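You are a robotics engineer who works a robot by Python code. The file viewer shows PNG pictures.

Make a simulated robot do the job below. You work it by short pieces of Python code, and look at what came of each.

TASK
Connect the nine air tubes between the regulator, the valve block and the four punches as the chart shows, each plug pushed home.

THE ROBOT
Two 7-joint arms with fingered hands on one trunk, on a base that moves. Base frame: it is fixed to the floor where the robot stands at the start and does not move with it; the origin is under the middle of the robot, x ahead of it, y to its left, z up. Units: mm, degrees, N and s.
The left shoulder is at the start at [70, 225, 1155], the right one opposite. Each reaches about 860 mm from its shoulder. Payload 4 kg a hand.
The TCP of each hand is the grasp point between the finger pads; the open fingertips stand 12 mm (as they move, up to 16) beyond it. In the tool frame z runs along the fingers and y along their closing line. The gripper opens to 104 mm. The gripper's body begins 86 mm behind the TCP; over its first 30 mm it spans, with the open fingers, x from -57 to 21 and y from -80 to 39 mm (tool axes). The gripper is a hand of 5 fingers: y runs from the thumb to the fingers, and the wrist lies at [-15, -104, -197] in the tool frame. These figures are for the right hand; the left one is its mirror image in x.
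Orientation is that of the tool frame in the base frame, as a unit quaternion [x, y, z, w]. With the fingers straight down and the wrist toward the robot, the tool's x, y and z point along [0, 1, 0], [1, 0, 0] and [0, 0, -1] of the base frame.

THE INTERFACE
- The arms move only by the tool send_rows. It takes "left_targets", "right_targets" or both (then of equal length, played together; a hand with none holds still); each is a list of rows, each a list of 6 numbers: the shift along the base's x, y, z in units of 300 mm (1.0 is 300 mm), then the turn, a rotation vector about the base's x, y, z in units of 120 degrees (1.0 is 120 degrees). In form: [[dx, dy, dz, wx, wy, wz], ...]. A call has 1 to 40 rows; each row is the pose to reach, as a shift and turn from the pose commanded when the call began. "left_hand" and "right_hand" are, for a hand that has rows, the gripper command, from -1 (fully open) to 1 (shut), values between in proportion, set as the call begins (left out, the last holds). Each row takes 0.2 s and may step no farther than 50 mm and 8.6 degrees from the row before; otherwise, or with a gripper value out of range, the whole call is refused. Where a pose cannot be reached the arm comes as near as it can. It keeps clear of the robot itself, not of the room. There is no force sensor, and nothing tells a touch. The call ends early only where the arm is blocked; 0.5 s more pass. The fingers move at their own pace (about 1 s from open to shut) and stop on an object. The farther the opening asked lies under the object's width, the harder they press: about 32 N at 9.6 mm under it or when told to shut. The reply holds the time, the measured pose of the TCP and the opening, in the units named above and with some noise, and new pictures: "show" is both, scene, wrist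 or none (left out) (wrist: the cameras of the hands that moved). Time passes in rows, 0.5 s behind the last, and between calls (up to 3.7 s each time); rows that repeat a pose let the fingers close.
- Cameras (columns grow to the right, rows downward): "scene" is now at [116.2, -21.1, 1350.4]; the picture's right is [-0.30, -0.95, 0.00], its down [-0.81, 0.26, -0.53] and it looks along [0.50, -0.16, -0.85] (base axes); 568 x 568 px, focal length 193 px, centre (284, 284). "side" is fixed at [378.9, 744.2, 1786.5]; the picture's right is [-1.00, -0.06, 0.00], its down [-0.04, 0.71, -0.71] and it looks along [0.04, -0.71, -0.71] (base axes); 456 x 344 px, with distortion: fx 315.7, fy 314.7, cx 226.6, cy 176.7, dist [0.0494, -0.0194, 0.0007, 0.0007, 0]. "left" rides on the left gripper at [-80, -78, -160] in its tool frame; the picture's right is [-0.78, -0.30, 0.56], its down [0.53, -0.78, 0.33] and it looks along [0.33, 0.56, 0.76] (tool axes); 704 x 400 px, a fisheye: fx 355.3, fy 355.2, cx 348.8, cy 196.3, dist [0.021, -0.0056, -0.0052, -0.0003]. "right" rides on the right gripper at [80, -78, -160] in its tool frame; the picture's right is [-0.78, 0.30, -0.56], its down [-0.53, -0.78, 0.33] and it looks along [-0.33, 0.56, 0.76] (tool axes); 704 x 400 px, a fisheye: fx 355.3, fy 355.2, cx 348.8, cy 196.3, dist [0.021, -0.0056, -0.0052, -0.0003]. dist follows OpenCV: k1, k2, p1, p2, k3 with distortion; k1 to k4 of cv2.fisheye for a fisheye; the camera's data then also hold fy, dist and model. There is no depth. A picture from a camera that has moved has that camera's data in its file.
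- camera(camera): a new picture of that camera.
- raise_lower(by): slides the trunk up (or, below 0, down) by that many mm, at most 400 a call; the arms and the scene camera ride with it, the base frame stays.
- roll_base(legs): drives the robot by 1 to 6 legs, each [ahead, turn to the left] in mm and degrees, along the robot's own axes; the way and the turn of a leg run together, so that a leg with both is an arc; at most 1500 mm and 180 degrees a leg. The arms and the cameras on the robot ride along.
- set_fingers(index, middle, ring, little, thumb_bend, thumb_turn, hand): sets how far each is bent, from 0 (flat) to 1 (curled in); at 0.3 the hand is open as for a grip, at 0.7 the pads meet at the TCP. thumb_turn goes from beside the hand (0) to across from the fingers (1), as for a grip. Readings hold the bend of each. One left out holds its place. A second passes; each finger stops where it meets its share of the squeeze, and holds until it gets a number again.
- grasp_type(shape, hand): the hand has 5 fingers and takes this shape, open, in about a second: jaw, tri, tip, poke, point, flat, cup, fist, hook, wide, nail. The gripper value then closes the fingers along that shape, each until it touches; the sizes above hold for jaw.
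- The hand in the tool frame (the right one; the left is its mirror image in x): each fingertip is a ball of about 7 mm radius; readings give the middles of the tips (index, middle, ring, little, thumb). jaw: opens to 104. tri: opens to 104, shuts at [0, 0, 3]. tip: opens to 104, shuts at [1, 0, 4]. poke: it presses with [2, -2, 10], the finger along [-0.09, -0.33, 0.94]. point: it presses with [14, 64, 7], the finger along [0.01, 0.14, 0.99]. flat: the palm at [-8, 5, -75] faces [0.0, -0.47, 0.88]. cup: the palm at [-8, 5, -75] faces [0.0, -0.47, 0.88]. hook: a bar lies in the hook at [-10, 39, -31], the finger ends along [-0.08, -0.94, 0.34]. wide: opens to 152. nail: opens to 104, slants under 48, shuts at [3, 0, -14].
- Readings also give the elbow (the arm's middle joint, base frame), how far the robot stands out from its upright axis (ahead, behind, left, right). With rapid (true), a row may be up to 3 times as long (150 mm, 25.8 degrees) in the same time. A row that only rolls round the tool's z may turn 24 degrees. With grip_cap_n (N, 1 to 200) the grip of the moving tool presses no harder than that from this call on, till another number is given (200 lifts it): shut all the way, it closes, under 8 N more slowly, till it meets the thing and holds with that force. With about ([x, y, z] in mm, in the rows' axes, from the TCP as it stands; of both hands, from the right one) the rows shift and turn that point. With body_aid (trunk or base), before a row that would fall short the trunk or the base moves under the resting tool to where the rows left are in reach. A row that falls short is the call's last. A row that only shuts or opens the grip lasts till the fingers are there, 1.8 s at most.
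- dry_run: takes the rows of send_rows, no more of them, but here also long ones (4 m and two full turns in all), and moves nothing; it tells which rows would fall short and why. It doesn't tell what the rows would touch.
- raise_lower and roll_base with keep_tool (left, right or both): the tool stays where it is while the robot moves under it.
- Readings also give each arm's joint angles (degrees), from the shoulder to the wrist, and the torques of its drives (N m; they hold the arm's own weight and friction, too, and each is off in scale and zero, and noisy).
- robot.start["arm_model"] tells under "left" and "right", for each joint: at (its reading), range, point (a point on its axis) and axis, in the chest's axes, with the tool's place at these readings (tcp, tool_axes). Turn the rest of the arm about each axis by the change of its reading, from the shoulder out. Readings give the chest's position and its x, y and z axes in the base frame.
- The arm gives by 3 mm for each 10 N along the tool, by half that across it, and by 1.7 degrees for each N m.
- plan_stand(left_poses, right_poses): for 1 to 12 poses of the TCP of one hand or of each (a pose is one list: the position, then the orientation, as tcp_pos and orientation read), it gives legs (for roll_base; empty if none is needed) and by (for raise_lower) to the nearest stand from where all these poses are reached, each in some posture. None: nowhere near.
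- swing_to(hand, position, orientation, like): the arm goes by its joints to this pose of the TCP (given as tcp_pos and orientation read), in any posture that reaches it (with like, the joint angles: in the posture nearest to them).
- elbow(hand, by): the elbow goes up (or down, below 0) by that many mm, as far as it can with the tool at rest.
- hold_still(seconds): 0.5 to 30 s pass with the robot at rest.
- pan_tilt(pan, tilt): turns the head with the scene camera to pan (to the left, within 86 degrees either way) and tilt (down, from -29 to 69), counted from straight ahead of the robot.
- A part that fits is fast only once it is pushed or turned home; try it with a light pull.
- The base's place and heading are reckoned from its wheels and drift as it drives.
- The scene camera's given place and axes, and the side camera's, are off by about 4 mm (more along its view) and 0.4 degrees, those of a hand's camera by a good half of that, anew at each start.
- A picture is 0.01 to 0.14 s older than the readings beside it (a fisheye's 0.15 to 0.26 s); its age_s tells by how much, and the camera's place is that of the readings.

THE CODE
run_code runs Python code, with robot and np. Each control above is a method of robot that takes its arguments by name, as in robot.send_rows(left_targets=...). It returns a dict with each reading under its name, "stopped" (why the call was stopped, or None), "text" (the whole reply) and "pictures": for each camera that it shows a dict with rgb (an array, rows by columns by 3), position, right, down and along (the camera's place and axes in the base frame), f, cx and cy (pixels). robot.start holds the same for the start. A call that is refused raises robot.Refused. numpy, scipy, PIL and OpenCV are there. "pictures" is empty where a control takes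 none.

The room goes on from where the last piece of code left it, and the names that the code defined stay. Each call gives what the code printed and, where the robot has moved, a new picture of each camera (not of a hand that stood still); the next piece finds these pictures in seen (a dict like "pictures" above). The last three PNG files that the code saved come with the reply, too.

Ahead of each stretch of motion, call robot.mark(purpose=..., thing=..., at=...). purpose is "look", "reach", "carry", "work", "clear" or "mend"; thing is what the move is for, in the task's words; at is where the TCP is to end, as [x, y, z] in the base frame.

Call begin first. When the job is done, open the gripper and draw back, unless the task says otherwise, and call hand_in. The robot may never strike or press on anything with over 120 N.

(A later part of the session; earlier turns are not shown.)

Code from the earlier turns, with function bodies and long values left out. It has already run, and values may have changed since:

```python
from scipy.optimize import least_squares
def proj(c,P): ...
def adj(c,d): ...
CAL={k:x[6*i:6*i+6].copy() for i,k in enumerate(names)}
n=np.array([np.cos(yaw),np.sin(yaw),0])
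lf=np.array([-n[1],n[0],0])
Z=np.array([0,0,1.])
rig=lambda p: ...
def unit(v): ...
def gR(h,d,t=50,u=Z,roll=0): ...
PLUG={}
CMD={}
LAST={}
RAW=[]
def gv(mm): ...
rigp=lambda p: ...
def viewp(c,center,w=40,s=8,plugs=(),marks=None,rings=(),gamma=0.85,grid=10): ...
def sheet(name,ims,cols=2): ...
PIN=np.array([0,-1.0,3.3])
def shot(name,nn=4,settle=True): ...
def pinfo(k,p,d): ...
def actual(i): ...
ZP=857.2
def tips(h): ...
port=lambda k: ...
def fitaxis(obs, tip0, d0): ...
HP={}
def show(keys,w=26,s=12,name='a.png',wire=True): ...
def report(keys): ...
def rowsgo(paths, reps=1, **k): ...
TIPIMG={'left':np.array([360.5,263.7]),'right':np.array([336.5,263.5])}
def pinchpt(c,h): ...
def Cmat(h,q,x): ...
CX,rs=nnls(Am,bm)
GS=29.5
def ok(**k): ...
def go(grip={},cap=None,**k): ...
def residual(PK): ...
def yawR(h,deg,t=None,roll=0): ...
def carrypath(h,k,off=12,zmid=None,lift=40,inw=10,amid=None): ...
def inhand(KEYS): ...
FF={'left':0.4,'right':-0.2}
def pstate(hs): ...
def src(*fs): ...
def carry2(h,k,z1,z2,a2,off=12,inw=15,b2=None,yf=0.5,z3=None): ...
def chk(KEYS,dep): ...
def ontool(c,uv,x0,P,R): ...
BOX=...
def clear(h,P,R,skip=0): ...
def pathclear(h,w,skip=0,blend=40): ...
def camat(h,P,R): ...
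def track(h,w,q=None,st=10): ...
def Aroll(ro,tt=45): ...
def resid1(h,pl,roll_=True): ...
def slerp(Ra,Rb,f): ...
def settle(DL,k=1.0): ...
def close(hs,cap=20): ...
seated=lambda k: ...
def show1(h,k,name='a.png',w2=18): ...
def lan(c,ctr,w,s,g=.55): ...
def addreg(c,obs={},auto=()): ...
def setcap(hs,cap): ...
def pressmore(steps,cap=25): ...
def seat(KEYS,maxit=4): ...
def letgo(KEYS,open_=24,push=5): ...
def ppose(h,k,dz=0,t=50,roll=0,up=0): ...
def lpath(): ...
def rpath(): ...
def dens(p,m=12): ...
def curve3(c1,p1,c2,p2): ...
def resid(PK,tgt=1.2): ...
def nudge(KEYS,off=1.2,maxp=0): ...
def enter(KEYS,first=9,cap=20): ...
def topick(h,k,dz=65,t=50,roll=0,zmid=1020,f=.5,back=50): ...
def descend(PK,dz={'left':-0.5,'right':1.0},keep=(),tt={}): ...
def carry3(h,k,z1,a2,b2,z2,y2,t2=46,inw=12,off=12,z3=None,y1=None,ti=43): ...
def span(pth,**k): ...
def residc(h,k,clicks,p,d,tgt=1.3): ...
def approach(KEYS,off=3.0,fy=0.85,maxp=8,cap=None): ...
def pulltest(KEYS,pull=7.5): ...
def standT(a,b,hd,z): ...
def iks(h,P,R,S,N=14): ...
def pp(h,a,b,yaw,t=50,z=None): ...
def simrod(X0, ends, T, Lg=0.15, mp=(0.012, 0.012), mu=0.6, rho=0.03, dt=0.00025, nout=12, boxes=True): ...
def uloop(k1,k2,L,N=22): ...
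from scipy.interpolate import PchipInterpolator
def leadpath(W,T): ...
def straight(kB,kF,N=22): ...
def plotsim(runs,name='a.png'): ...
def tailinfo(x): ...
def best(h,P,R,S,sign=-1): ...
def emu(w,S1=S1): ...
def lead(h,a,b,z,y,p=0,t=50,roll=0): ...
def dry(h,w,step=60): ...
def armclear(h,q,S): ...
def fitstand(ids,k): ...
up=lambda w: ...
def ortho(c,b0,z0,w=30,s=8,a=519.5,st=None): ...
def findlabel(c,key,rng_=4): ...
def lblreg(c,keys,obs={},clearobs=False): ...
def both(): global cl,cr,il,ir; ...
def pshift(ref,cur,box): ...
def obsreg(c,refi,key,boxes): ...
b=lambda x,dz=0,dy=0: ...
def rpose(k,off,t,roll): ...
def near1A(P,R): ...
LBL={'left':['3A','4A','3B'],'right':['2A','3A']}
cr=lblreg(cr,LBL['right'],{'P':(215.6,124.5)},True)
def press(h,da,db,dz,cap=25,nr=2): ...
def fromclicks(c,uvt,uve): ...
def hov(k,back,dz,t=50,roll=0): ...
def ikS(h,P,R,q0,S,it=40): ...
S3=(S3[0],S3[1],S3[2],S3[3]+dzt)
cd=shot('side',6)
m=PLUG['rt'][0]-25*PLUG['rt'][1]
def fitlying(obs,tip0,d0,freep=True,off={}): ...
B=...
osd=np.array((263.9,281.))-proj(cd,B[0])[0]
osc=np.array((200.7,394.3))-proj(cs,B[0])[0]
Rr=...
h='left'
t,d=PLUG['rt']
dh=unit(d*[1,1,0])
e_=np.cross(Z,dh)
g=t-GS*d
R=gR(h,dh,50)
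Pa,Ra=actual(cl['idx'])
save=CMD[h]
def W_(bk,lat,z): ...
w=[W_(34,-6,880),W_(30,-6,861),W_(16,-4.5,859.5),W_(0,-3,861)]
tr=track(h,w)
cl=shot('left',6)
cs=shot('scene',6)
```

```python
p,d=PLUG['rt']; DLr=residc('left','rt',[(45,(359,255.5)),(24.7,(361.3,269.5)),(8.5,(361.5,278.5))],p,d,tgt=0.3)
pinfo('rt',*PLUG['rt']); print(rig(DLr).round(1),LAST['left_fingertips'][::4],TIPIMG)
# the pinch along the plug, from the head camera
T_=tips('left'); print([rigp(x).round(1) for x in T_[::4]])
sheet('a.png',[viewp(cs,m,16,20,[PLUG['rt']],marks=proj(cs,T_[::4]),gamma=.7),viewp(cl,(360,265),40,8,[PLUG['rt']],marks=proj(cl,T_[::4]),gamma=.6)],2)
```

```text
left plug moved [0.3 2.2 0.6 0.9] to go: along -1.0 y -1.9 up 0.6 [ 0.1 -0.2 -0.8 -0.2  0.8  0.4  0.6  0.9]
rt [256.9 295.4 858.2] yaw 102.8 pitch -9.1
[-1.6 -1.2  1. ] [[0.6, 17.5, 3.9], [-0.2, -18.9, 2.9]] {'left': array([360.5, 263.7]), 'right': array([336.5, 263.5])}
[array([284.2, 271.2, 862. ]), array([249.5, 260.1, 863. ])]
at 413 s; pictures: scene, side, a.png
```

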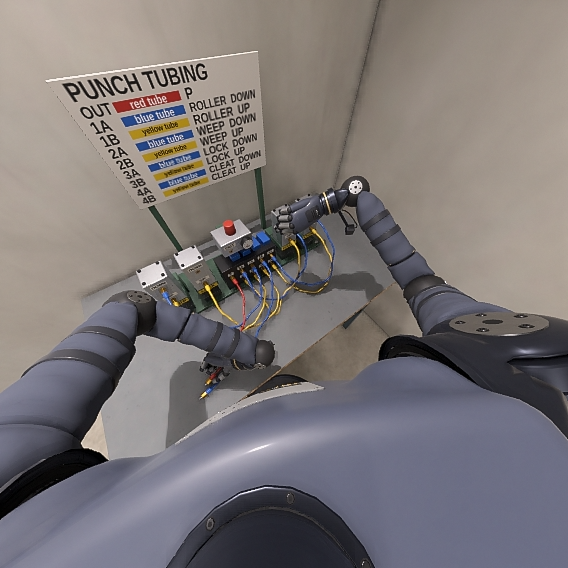

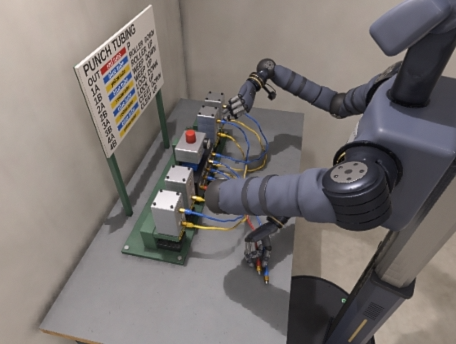

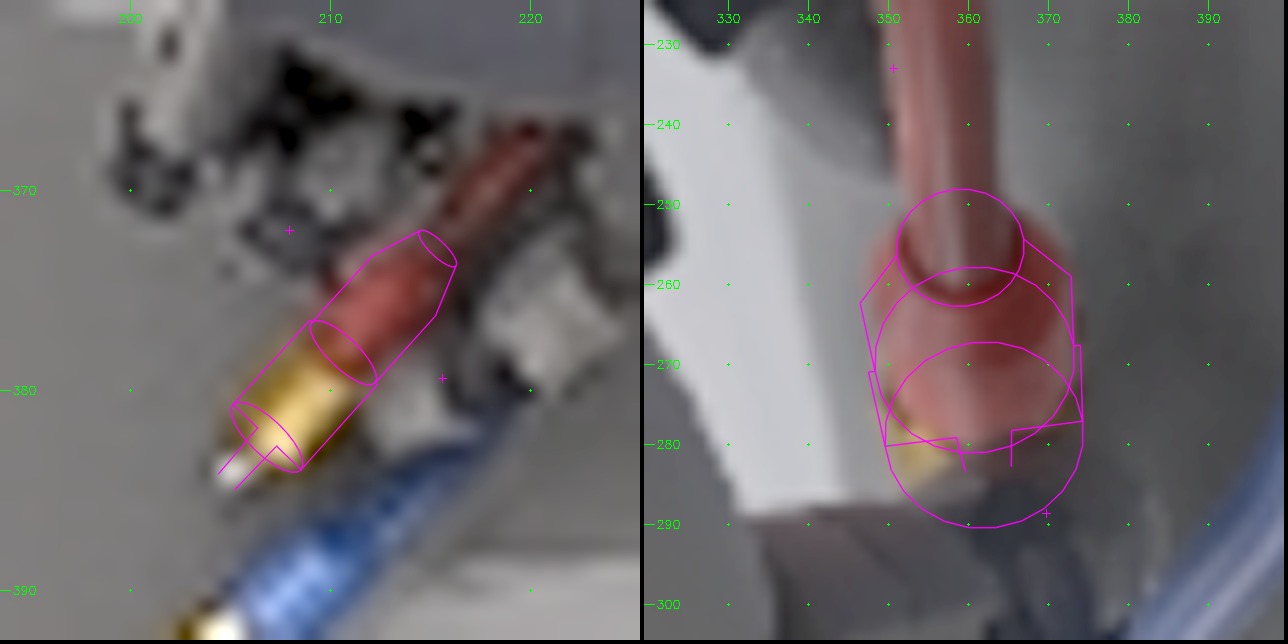

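```python
P,R=CMD['left']; Pn=P+DLr*[1,1,0.7]
rowsgo({'left':[(Pn,R)]*3},grip_cap_n=16,left_hand=gv(5))
cl=shot('left',6); cs=shot('scene',6); T_=tips('left'); print(LAST['left_fingertips'][::4])
sheet('a.png',[viewp(cs,m,16,20,[PLUG['rt']],marks=proj(cs,T_[::4]),gamma=.7),viewp(cl,(360,265),40,8,[],marks=[TIPIMG['left']],gamma=.6)],2)
```

```text
left tcp [303.3 218.9 865.2] gap 8.7 q [  61.    2. -134.   98.   65. -114.  133.] el [ 415.  223. 1182.] err(rig) [ 0.5 -1.4  1.3] rot [ 0.3 -0.1  0.3]
t 414.0 base [2.0, 175.0, -26.0] chest [2.5, 175.6, 1354.3]
[[-2.0, 8.4, 4.2], [-0.5, -13.9, 3.5]]
at 414 s; pictures: scene, left, side, a.png
```

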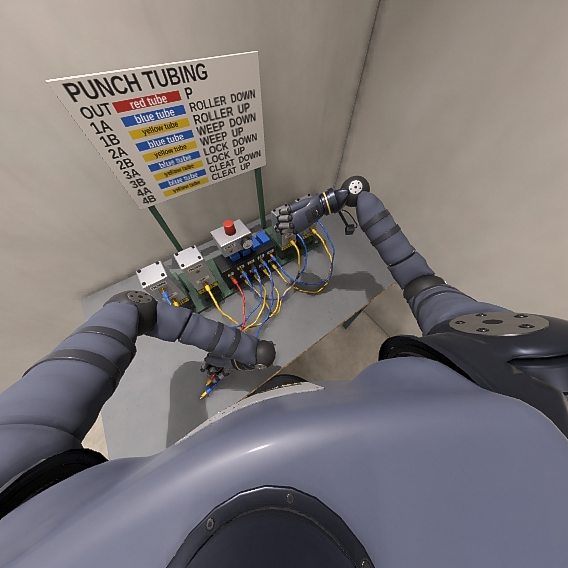

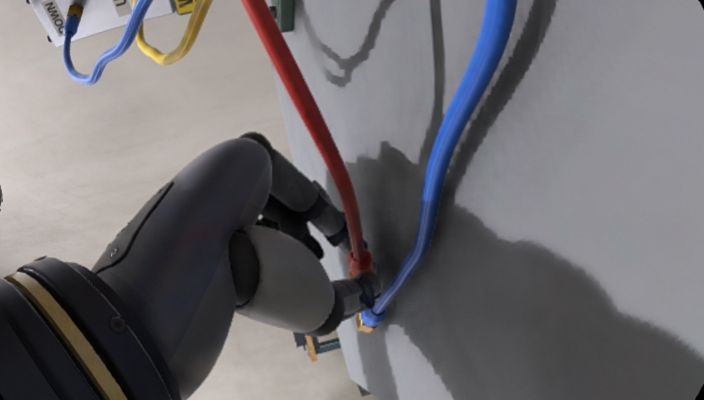

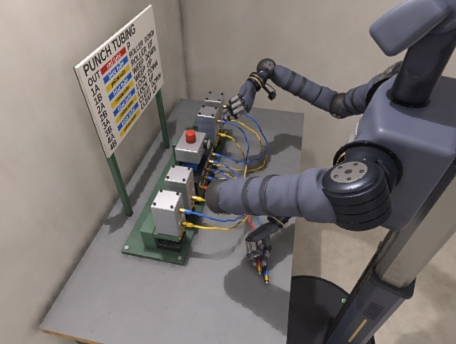

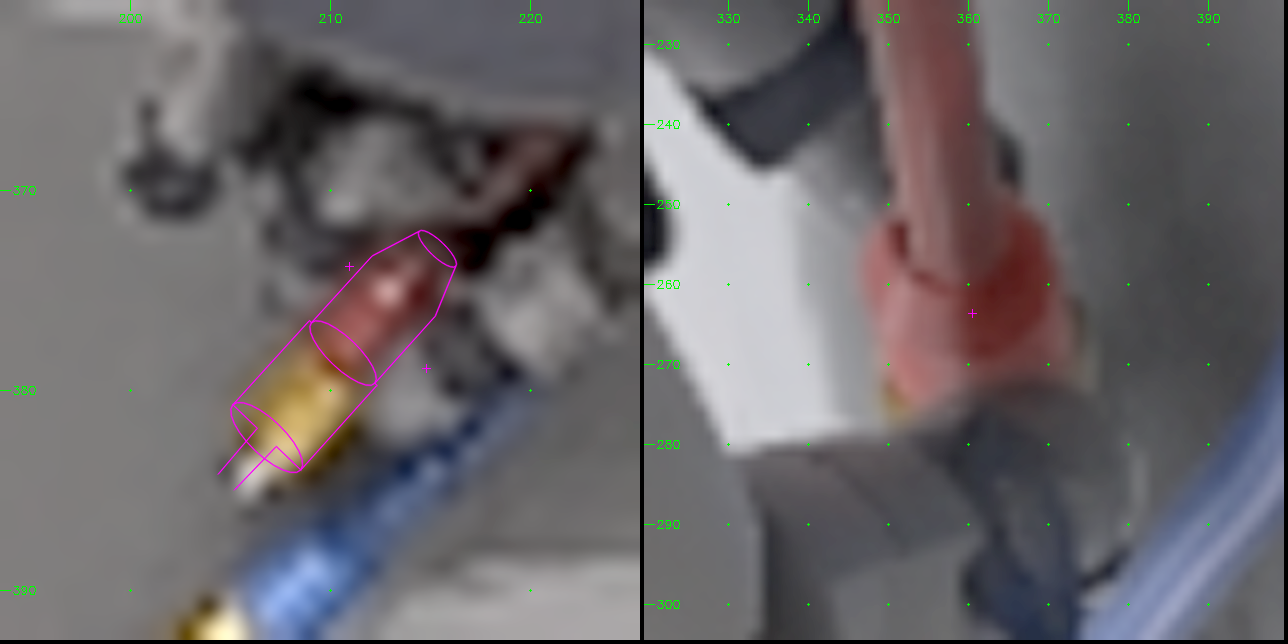

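```python
h='left'; P,R=CMD[h]; print(rigp(P+R@PIN).round())
WP=[(265,262,895,100,0),(285,225,965,72,4),(345,135,1035,30,4),(425,35,1066,3,2),(517.4-20-GS,13.2,1068,0,0)]
w=[lead(h,*x,50,0) for x in WP]
print(ok(step=30,left=w)); tr=track(h,w); print(tr[::8].round()); print(tr[-1].round()); print(pathclear(h,w[1:]),clear(h,*w[-1]),clear(h,*rpose('OUT',-8.5,42,0)),clear(h,*rpose('OUT',-8.5,32,0)))
# tube
t,d=PLUG['rt']; pts_=np.array([rigp(t),rigp(t-45*d),(290,195,875),(315,140,895),(365,85,918),(420,52,936),(480.9,43.7,941.3),(525.9,43.7,941.3)])
s_=np.r_[0,np.cumsum(np.linalg.norm(np.diff(pts_[1:-1],axis=0),axis=1))]; print('len',s_[-1],'model',simrod.L)
mid=PchipInterpolator(s_,pts_[1:-1])(np.linspace(0,s_[-1],22)); X0=np.vstack([pts_[0],mid,pts_[-1]]); simrod.L=s_[-1]
E_=leadpath([(*rigp(P+R@PIN),104,-9)]+[(a,b,z,y,p-9*(1-i/4)) for i,(a,b,z,y,p) in enumerate(WP)],4.0)
o,M=simrod(X0,lambda t:{**E_(t),-1:(pts_[-1],pts_[-2])},5.0,Lg=.135,mp=(.004,.004)); print(M.round(1)); plotsim([o]); print(o[-1][::3].round())
```

```text
[265. 266. 862.]
(True, 'every row is in reach')
[[  61.    1. -134.   98.   65. -113.  133.    0.    2.]
 [  72.   -6. -139.  108.   71. -113.  134.    0.    2.]
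 [  78.  -13. -141.  115.   69. -115.  129.    0.    0.]
 [  84.  -17. -141.  121.   63. -115.  122.    0.    0.]
 [  88.  -16. -140.  126.   52. -115.  112.    1.    0.]
 [  91.  -10. -137.  131.   35. -115.   95.    0.    0.]
 [  80.   12. -123.  131.    7. -106.   56.    0.    9.]
 [  56.   26.  -91.  127.   -3.  -82.   14.    0.   17.]]
[ 53.  27. -81. 119.   4. -70.   3.   0.  25.]
((3.9, 'table', (0, -20, 3)), 0.0) (29.4, 'gauge', (0, 20, 3)) (6.0, 'gauge', (0, 20, 3)) (6.0, 'gauge', (0, 20, 3))
len 332.1024648199645 model 339.7633327909537
[[ 4.4  0.6  0.3]
 [ 4.3 -0.5  1.1]
 [ 4.6 -1.7  2.5]
 [ 5.5 -3.8  2.8]
 [ 4.8 -5.4  3.4]
 [ 3.9 -6.8  2.9]
 [ 2.5 -7.6  1. ]
 [ 1.  -6.7 -0.8]
 [ 0.1 -3.6 -0. ]
 [ 0.  -0.7  0.7]
 [ 0.  -0.9  0.8]
 [ 0.  -0.9  0.8]]
[[ 497.   13. 1068.]
 [ 421.   13. 1066.]
 [ 376.   14. 1053.]
 [ 343.   20. 1020.]
 [ 340.   30.  975.]
 [ 372.   39.  943.]
 [ 418.   43.  935.]
 [ 465.   44.  940.]]
at 414 s; pictures: scene, side, a.png
```

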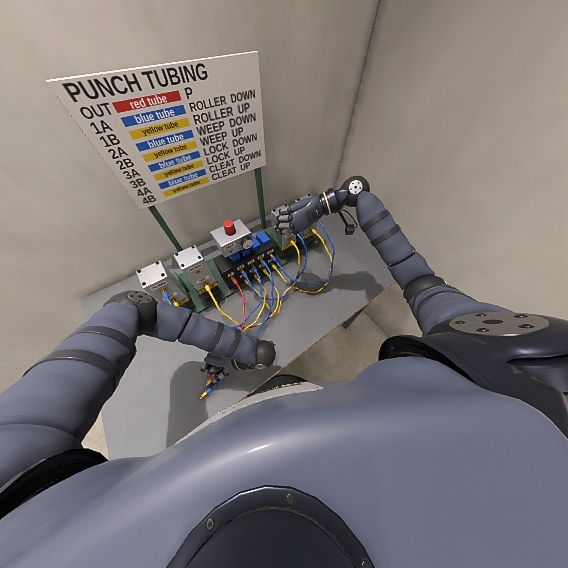

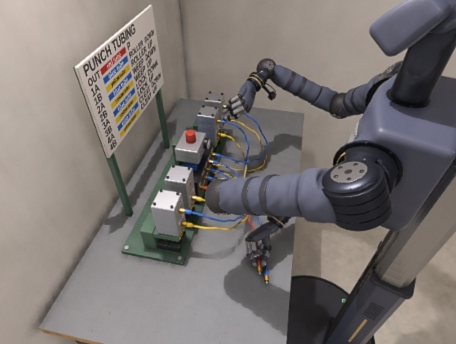

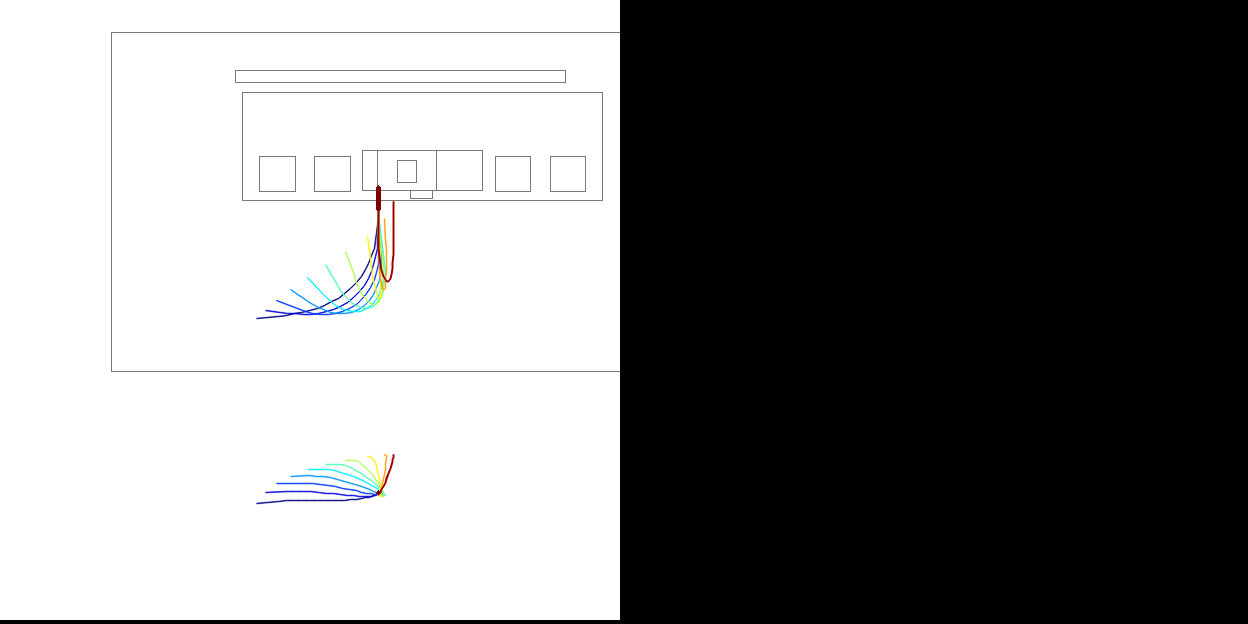

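```python
end=(517.4-20-GS,13.2,1068,0,0)
for WP in ([(268,264,890,96,0),(295,235,945,60,0),(355,150,1020,20,2),(425,40,1064,0,2),end],
           [(270,266,888,94,0),(305,240,940,55,-4),(365,155,1020,12,0),(425,45,1064,-4,2),end],
           [(270,266,888,94,4),(305,240,940,55,10),(365,155,1020,15,10),(425,45,1064,0,5),end],
           [(270,266,888,94,-4),(305,240,940,55,-10),(365,155,1020,15,-6),(425,45,1064,0,0),end]):
    w=[lead(h,*x,50,0) for x in WP]; tr=track(h,w); print(ok(step=30,left=w),tr[:,-1][::4].round(),tr[:,-2].max().round(1),tr[:,2][::6].round())
```

```text
(True, 'every row is in reach') [ 2.  1.  1.  0.  0.  0.  0.  0.  0.  0.  0.  1.  8. 10. 13. 17. 24.] 13.0 [-134. -138. -141. -144. -147. -147. -146. -138.  -98.  -73.  -65.]
(False, 'left hand would fall short: row 11, 12 (row 11: joint 3, 6 at its end (1 is at the shoulder); short by 5.0 mm and 3.0 degrees; another posture of the arm reaches the last pose; with body_aid the robot looks for a place from which the rows are in reach)') [ 2.  1.  0.  0.  0.  0.  0.  0.  0.  0.  0.  7.  5.  5.  8. 11. 16. 23.] 25.3 [-134. -138. -141. -144. -147. -147. -145. -108.  -74.  -63.  -58.  -57.]
(False, 'left hand would fall short: row 8, 9, 10, 11, 12, 13, 14, 15, 16, 17, 18 (row 8: joint 3, 6 at its end (1 is at the shoulder); short by 8.0 mm and 6.0 degrees; another posture of the arm reaches the last pose; with body_aid the robot looks for a place from which the rows are in reach)') [ 2.  1.  0.  0.  0.  0.  0.  0.  0.  0.  0.  0. 10.  9. 11. 14. 18.] 66.5 [-134. -139. -144. -147. -147. -147. -147. -147. -109.  -74.  -63.  -57.]
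(True, 'every row is in reach') [ 2.  1.  1.  0.  0.  0.  0.  0.  0.  0.  7.  5.  4.  5.  9. 13. 18. 25.] 21.4 [-134. -137. -139. -142. -144. -142. -120.  -77.  -61.  -55.  -54.  -54.]
at 414 s; pictures: scene, side
```

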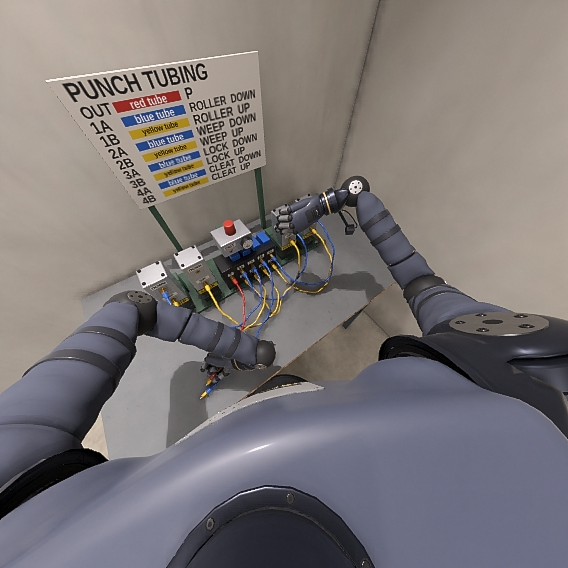

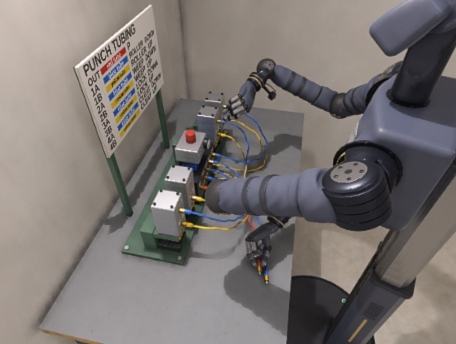

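```python
res=[]
for b2,y2,p2 in [(215,85,0),(200,80,0),(200,80,-6),(185,75,-5),(185,88,-5)]:
  for b3,y3,p3 in [(110,45,0),(90,35,0),(110,45,-6),(80,45,-4)]:
    WP=[(265,260,895,102,0),(282,b2,968,y2,p2),(345,b3,1035,y3,p3),(425,25,1064,10,0),end]
    w=[lead(h,*x,50,0) for x in WP]; tr=track(h,w); dq=np.abs(np.diff(tr[:,:7],axis=0)).max()
    res.append((tr[:,-2].max().round(1),np.sort(tr[3:,-1])[:8].mean().round(1),dq.round(1),np.abs(tr[:,2]).max().round(),WP[1:3]))
for r in sorted(res,key=lambda r:(r[0],-r[1]))[:12]: print(r)
```

```text
(0.0, 3.5, 4.8, 136.0, [(282, 185, 968, 88, -5), (345, 110, 1035, 45, 0)])
(0.0, 3.5, 4.7, 136.0, [(282, 185, 968, 88, -5), (345, 110, 1035, 45, -6)])
(0.0, 3.5, 4.5, 136.0, [(282, 185, 968, 88, -5), (345, 80, 1035, 45, -4)])
(0.0, 3.4, 5.1, 136.0, [(282, 185, 968, 88, -5), (345, 90, 1035, 35, 0)])
(0.0, 3.2, 4.8, 137.0, [(282, 200, 968, 80, -6), (345, 110, 1035, 45, 0)])
(0.0, 3.2, 5.2, 137.0, [(282, 200, 968, 80, -6), (345, 90, 1035, 35, 0)])
(0.0, 3.2, 4.7, 137.0, [(282, 200, 968, 80, -6), (345, 110, 1035, 45, -6)])
(0.0, 3.2, 4.5, 137.0, [(282, 200, 968, 80, -6), (345, 80, 1035, 45, -4)])
(0.0, 3.0, 4.8, 137.0, [(282, 215, 968, 85, 0), (345, 110, 1035, 45, 0)])
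(0.0, 3.0, 4.6, 137.0, [(282, 215, 968, 85, 0), (345, 110, 1035, 45, -6)])
(0.0, 3.0, 4.6, 137.0, [(282, 215, 968, 85, 0), (345, 80, 1035, 45, -4)])
(0.0, 2.9, 5.2, 137.0, [(282, 215, 968, 85, 0), (345, 90, 1035, 35, 0)])
at 414 s; pictures: none, as the robot has not moved
```

```python
WP=[(265,260,895,102,0),(282,200,968,82,-4),(345,100,1035,42,0),(425,25,1064,10,0),end]
w=[lead(h,*x,50,0) for x in WP]
robot.mark(purpose='carry',thing='red tube plug to regulator OUT',at=w[-1][0].round().tolist())
go(step=28,left=w)
KEYS={'left':'OUT'}; LBL['left']=['1A','2A','3A','4A']; TILT=58
inhand(KEYS); TILT=50
```

```text
left tcp [ 460.9  -60.4 1070.3] gap 7.9 q [  94.   18. -124.  118.    9.  -64.   48.] el [ 486.  284. 1371.] err(rig) [-2.2 -3.1  0.2] rot [-0.2 -0.2  0.1]
t 419.4 base [2.0, 175.0, -26.0] chest [1.6, 174.7, 1356.7]
356 left no ports
  1A [-0.6 -0.1] 0.96;  2A [-0.4  0. ] 0.87;  3A [-0.2  0.5] 0.6;  4A [-1.3  1. ] 0.55;356 left [ 0.02  0.07  0.35  0.02 -0.09 -0.19] {'1A_l': [-0.1, 0.1], '2A_l': [-0.2, -0.1], '3A_l': [-0.0, -0.3], '4A_l': [0.7, 0.3]}
  2A [ 1.  -0.2] 0.54;  3A [0.9 0.1] 0.64;357 right [ 0.08 -0.03 -0.78 -0.05 -0.01  0.09] {'OUT': [0.2, -0.2], '2A_l': [-0.0, 0.2], '3A_l': [-0.2, 0.0]}
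left OUT tip-port [-19.3  -3.5  -0.9] yaw -0.0 pitch 0.0 pinch-axis [-37.3  -3.5  -0.9]
at 420 s; pictures: scene, left, side, a.png
```

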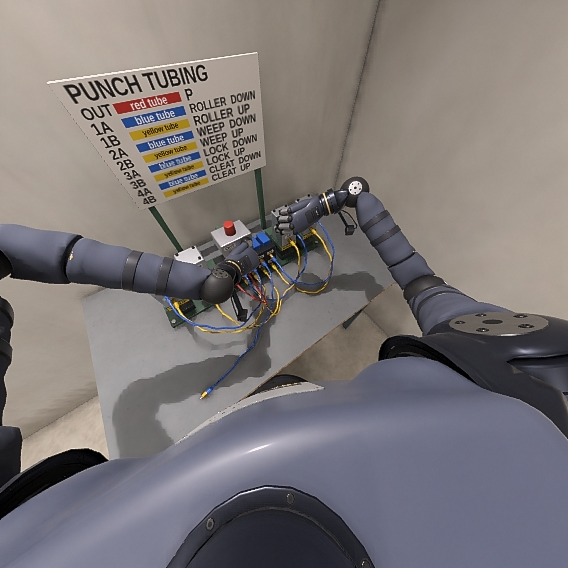

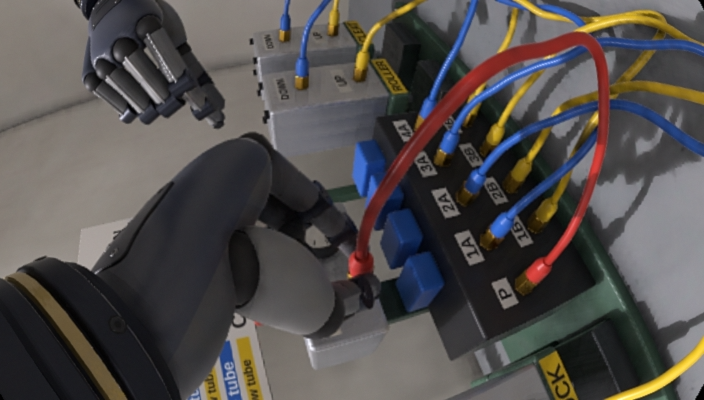

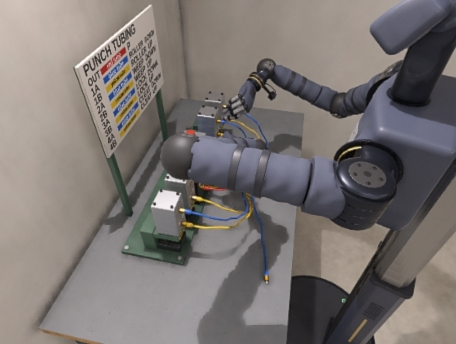

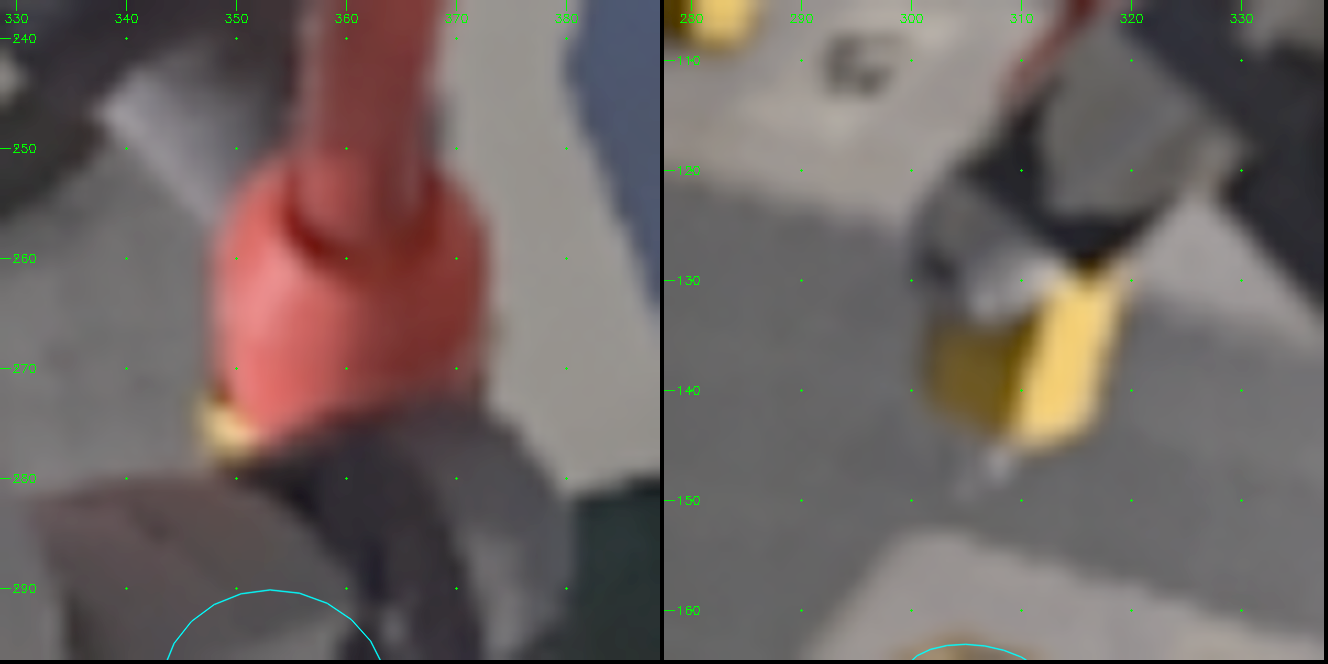

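```python
print(BOX, armclear('left',LAST['left_joint angles'],S3))
HP['left']=fitaxis([(cr,0,(305.8,149.5),.8),(cr,8.5,(308.7,141.2),.5),(cr,24.7,(312.5,124),1.5),(cl,45,(361.5,254),.6),(cl,24.7,(360.3,268.5),.8),(cl,8.5,(358.5,277),1)],*HP['left'])
show(KEYS,w=32,s=10); report(KEYS)
```

```text
{'WEEP': ((518, 587), (210, 281), (850, 1097)), 'LOCK': ((518, 587), (100, 171), (850, 1097)), 'ROLL': ((518, 587), (-261, -190), (850, 1097)), 'CLEAT': ((518, 587), (-371, -300), (850, 1097)), 'valve': ((519.5, 600), (-165, 75), (850, 985)), 'reg': ((519.5, 600), (-72, 45), (1035, 1105)), 'gauge': ((503, 520), (-64, -20), (1058, 1102)), 'plate': ((500, 715), (-405, 315), (800, 862)), 'table': ((157, 836), (-700, 578), (800, 850)), 'wall': ((847, 900), (-2000, 2000), (0, 3000)), 'knob': ((535, 580), (-32, 6), (1100, 1155)), 'chart': ((735, 760), (-330, 330), (1165, 1600))} ((133, 'LOCK', 3), (29.0, 'gauge', (0, 20, 3)), array([ 440.,  351., 1366.]))
res [ 0.6 -1.  -1.  -0.3 -0.4  1.4  0.3  0.2 -0.9 -0.4 -0.4  0.6]
left OUT tip-port [-22.5  -3.3  -1.6] yaw -3.6 pitch -3.9 pinch-axis [-40.4  -2.2  -0.4]
at 420 s; pictures: a.png
```

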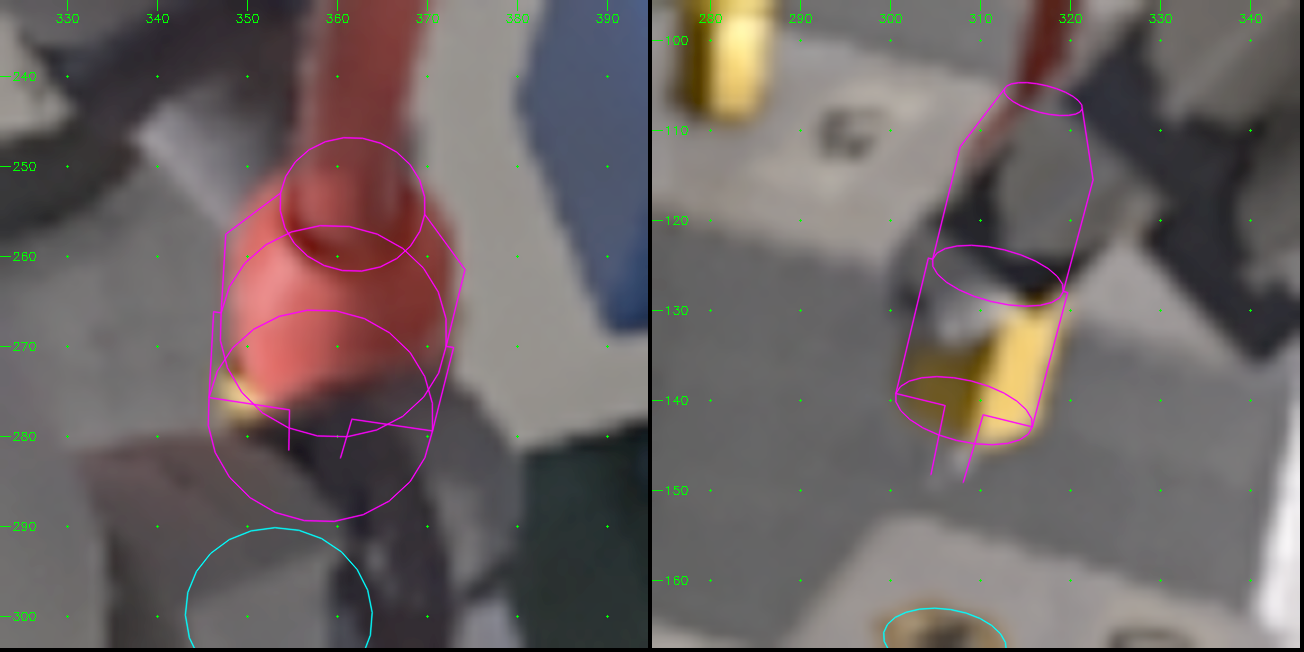

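```python
robot.mark(purpose='work',thing='red tube plug into regulator OUT',at=(CMD['left'][0]+30*n+3*lf).round().tolist())
approach(KEYS,off=4.5,maxp=3,cap=18)
t,d=HP['left']; sheet('b.png',[viewp(cl,t-24*d,30,11,[],gamma=.6),viewp(cr,t-12*d,30,11,[],gamma=.6)],2)
```

```text
left tcp [ 482.7  -60.2 1071.2] gap 9.1 q [  94.   17. -124.  116.    8.  -66.   48.] el [ 487.  282. 1364.] err(rig) [ 1.6 -1.4  1. ] rot [-0.2 -0.   0.3]
t 421.3 base [2.0, 175.0, -26.0] chest [1.9, 175.1, 1356.7]
358 left no ports
  1A [0.5 0.8] 1.04;  2A [1.  0.9] 0.92;  3A [1.  1.1] 0.54;  4A [1.6 1. ] 0.77;358 left [ 0.09 -0.24 -0.56 -0.13 -0.03 -0.  ] {'1A_l': [0.1, 0.2], '2A_l': [-0.1, -0.1], '3A_l': [0.2, 0.0], '4A_l': [-0.1, -0.1]}
  2A [ 0.9 -0.1] 0.53;  3A [0.9 0.2] 0.63;359 right [ 0.09  0.02 -0.87 -0.04 -0.02  0.08] {'OUT': [0.2, -0.2], '2A_l': [0.0, 0.1], '3A_l': [-0.2, 0.0]}
left OUT tip-port [-4.5  0.   0. ] yaw -0.5 pitch -0.9 pinch-axis [-22.5   0.2   0.3]
at 421 s; pictures: scene, left, side, a.png, b.png
```

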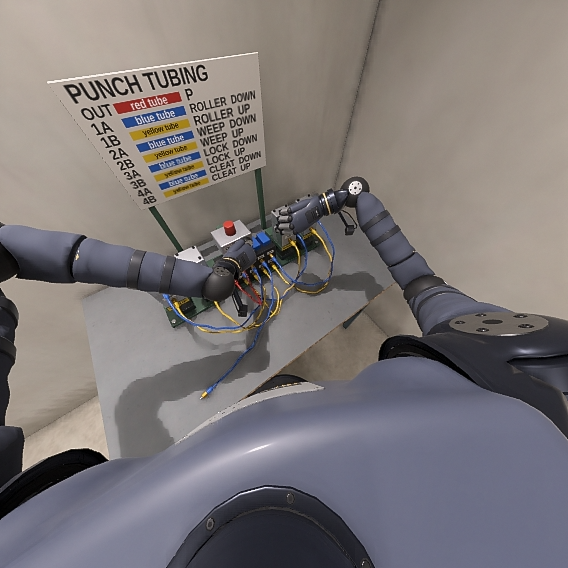

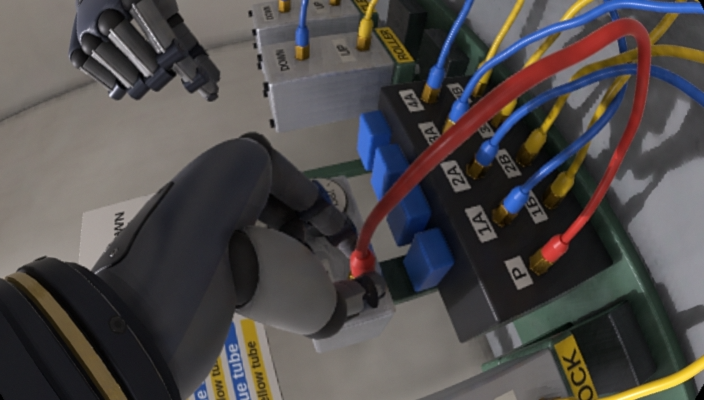

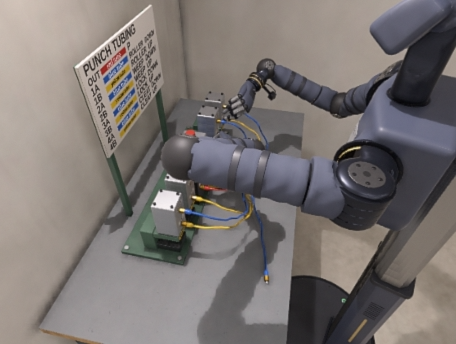

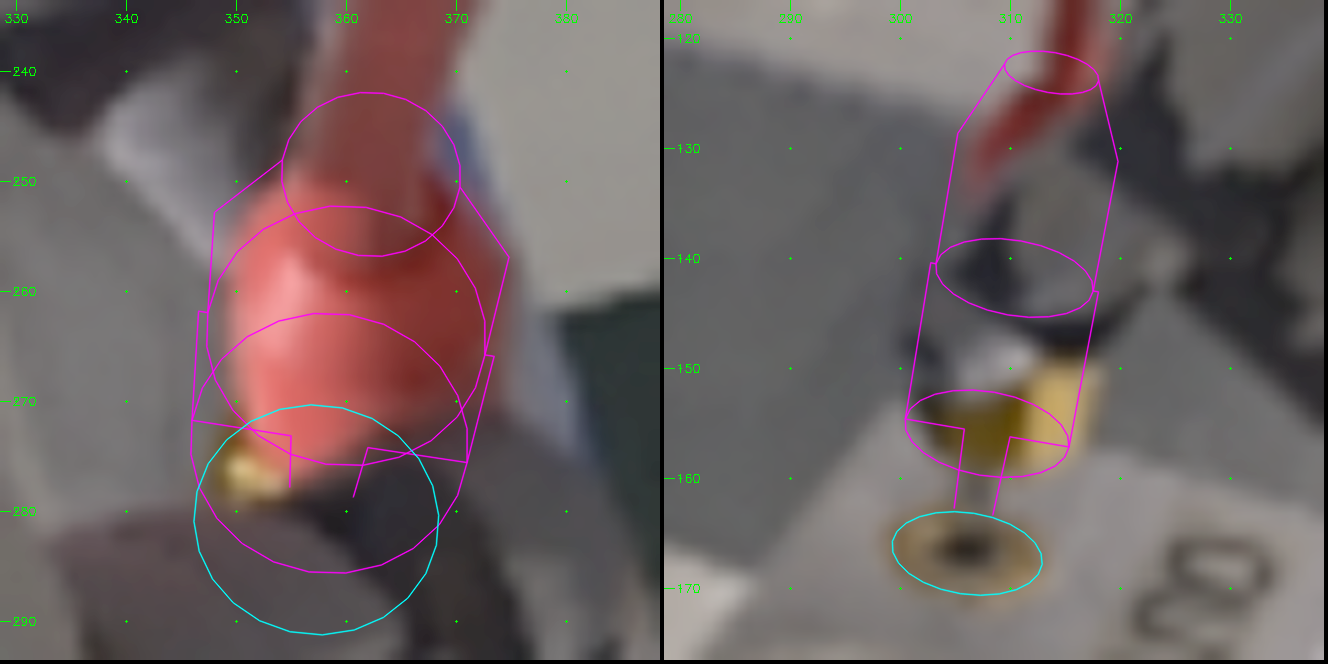

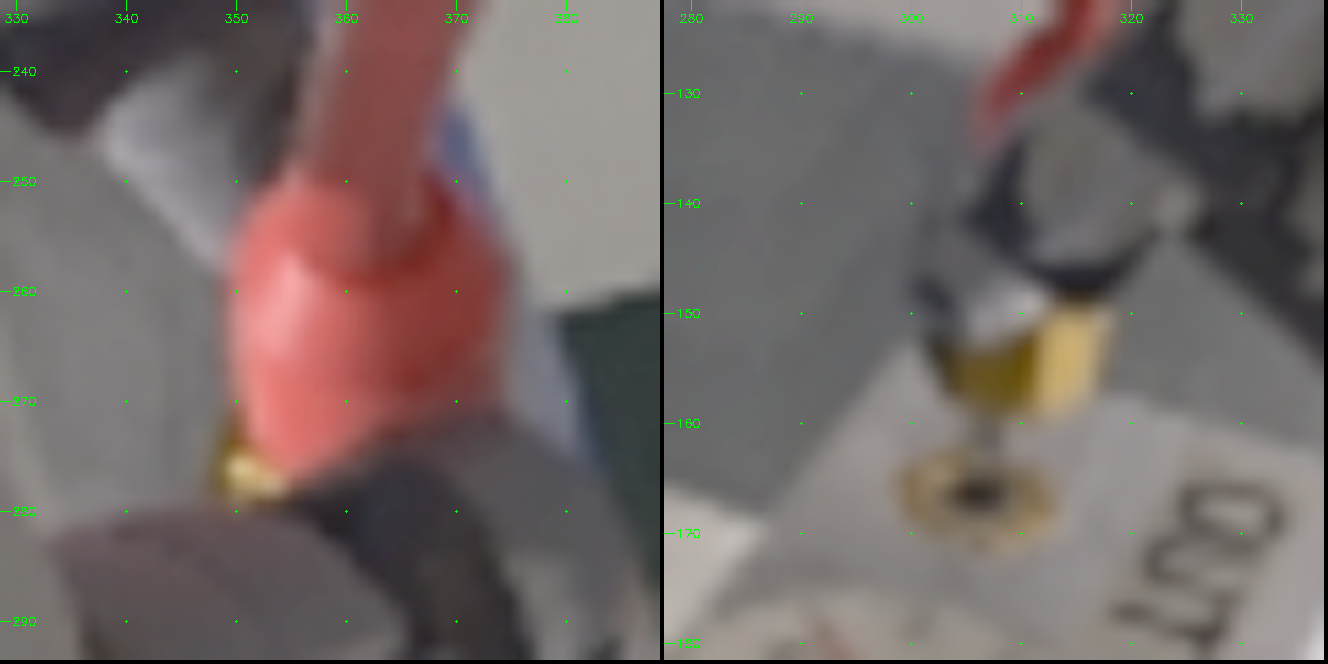

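```python
HP['left']=fitaxis([(cr,0,(306.5,163.5),1.2),(cr,8.5,(309,156),.5),(cr,45,(315,122.5),1.2),(cl,45,(362.5,252.8),.6),(cl,24.7,(361.7,267.5),.8),(cl,8.5,(360,276.5),1)],*HP['left'])
show(KEYS,w=32,s=10); report(KEYS); print(rig(pinchpt(cl,'left')-port('OUT')).round(1),LAST['left_fingertips'][::4],LAST['left_joint torques'])
c0=adj(RAW[357],CAL['right']); 
sheet('b.png',[lan(cr,port('OUT')-14*n,24,14,.8),lan(c0,port('OUT')-32*n,24,14,.8)],2)
```

```text
res [ 0.5 -0.6 -1.3 -0.6 -0.5  0.7  0.3  0.2 -1.2 -0.2 -0.5  0.5]
left OUT tip-port [-3.7  2.  -0.1] yaw -0.1 pitch -1.4 pinch-axis [-21.7   2.    0.3]
[-28.3  -0.1  -0.1] [[-1.5, 7.4, 4.0], [-1.1, -15.0, 3.6]] [13.54, 0.35, 7.31, 1.15, -0.82, -0.53, 0.16]
at 421 s; pictures: a.png, b.png
```

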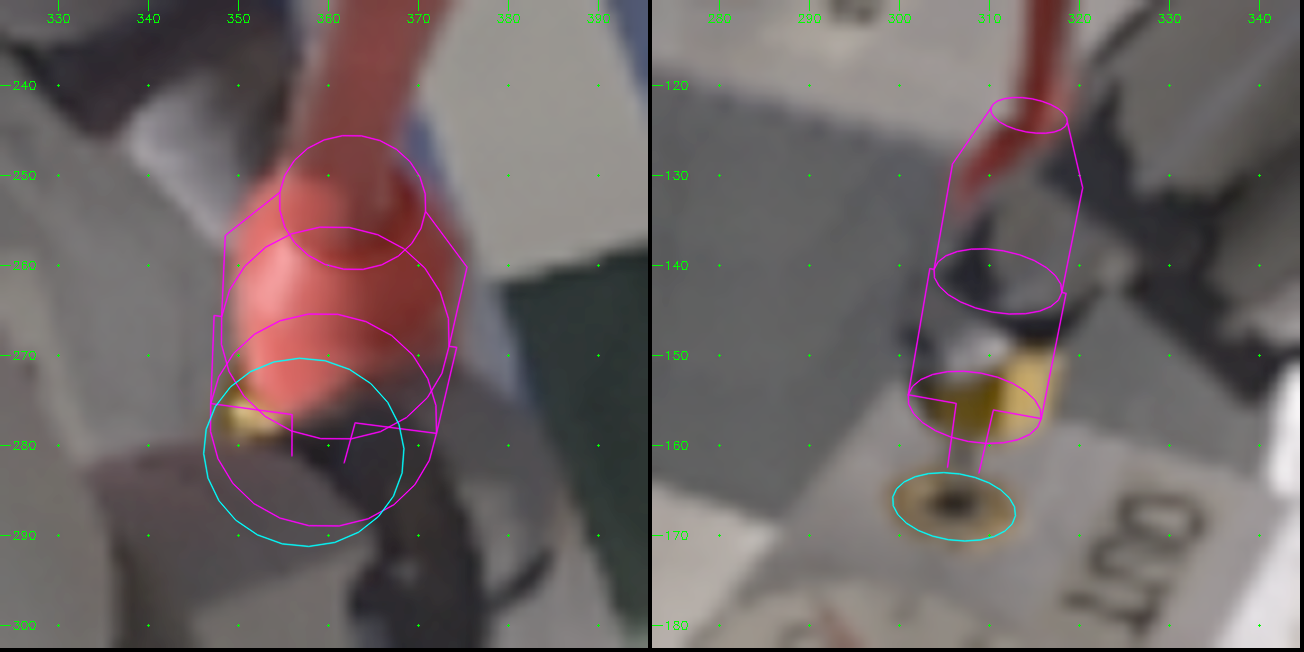

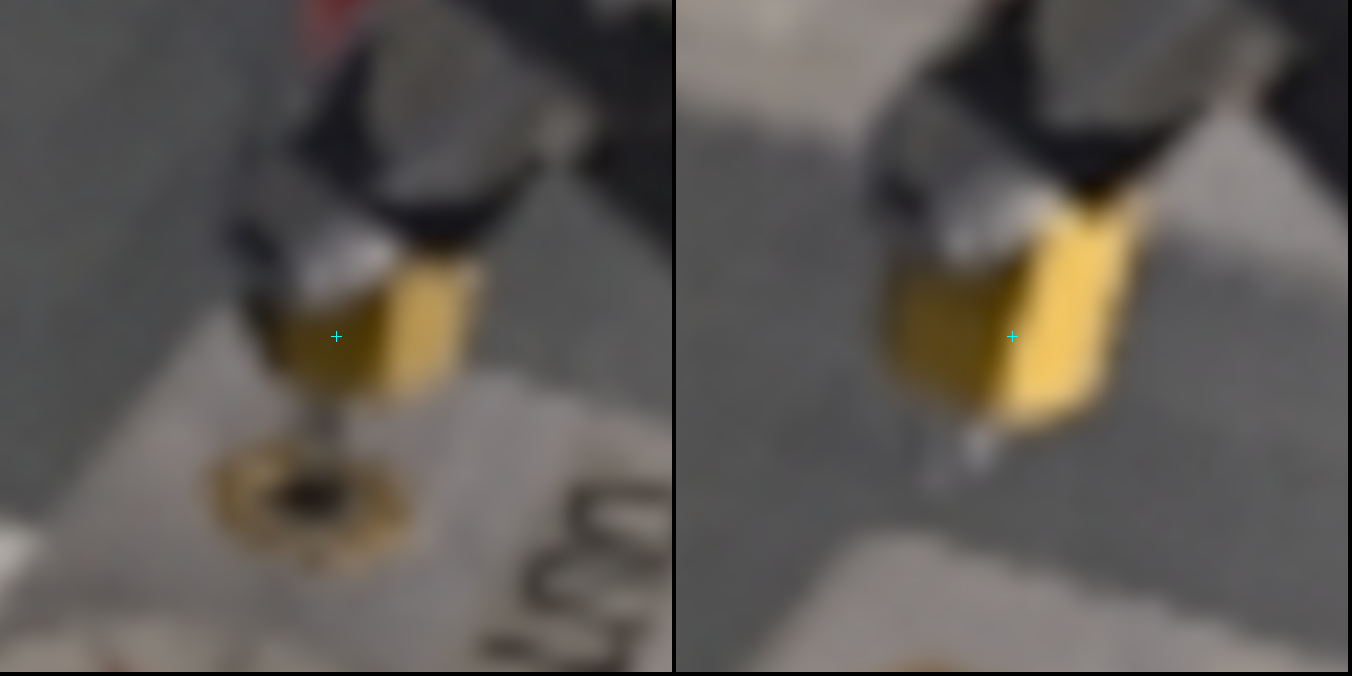

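```python
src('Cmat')
try:
    print(Cmat('left'))
except Exception as e: print(e)
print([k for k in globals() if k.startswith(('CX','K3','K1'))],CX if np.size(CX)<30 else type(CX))
```

```text
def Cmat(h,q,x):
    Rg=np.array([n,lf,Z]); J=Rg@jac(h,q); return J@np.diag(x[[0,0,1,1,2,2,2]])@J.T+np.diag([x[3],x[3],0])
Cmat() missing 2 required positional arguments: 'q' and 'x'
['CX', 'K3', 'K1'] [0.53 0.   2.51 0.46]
at 421 s; pictures: none, as the robot has not moved
```

```python
for q in (LAST['left_joint angles'],[15,14,-28,114,26,-59,-43]):
    C_=Cmat('left',np.array(q,float),CX); print(C_.round(2),(C_[:,0]/C_[0,0]).round(2))
```

```text
[[ 0.64  0.09  0.12]
 [ 0.09  0.63 -0.04]
 [ 0.12 -0.04  0.19]] [1.   0.14 0.19]
[[ 0.62  0.05  0.1 ]
 [ 0.05  0.62 -0.11]
 [ 0.1  -0.11  0.21]] [1.   0.08 0.15]
at 421 s; pictures: none, as the robot has not moved
```

```python
FF['left']=0.2; HP['left']=(HP['left'][0]+0.4*Z+0.4*n,HP['left'][1])
enter(KEYS,first=8,cap=20); chk(KEYS,3.3)
```

```text
left s 25.0 OFF [-1.6  1.4 -1. ]
left tcp [ 488.5  -63.  1072.7] gap 9.2 q [  96.   17. -124.  115.   10.  -64.   48.] el [ 487.  280. 1371.] err(rig) [-3.5 -2.   3.3] rot [ 0.   0.3 -0.1]
t 422.8 base [1.9, 175.0, -26.0] chest [0.0, 175.2, 1350.3]
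  left cmd [ 6.4  2.1 -1. ] meas [2.9 0.1 2.4] F [6.6 2.2 0.1] gap 9.2 [ -1.5   7.4   4.   -0.5 -14.4   3.7]
360 left no ports
361 right no ports
  1A [1.6 0.3] 1.03;  2A [1.9 0.3] 0.88;  3A [1.  0.4] 0.56;  4A [1.4 0.3] 0.72;360 left [-0.01 -1.08  1.19 -0.05  0.    0.02] {'1A_l': [-0.0, -0.1], '2A_l': [-0.3, -0.4], '3A_l': [0.4, 0.4], '4A_l': [-0.0, 0.1]}
  2A [-0.2  0.4] 0.52;  3A [0.1 0.3] 0.64;361 right [-0.08 -0.   -0.12 -0.02  0.03  0.  ] {'2A_l': [0.0, -0.1], '3A_l': [-0.0, 0.1]}
at 423 s; pictures: scene, left, side, a.png
```

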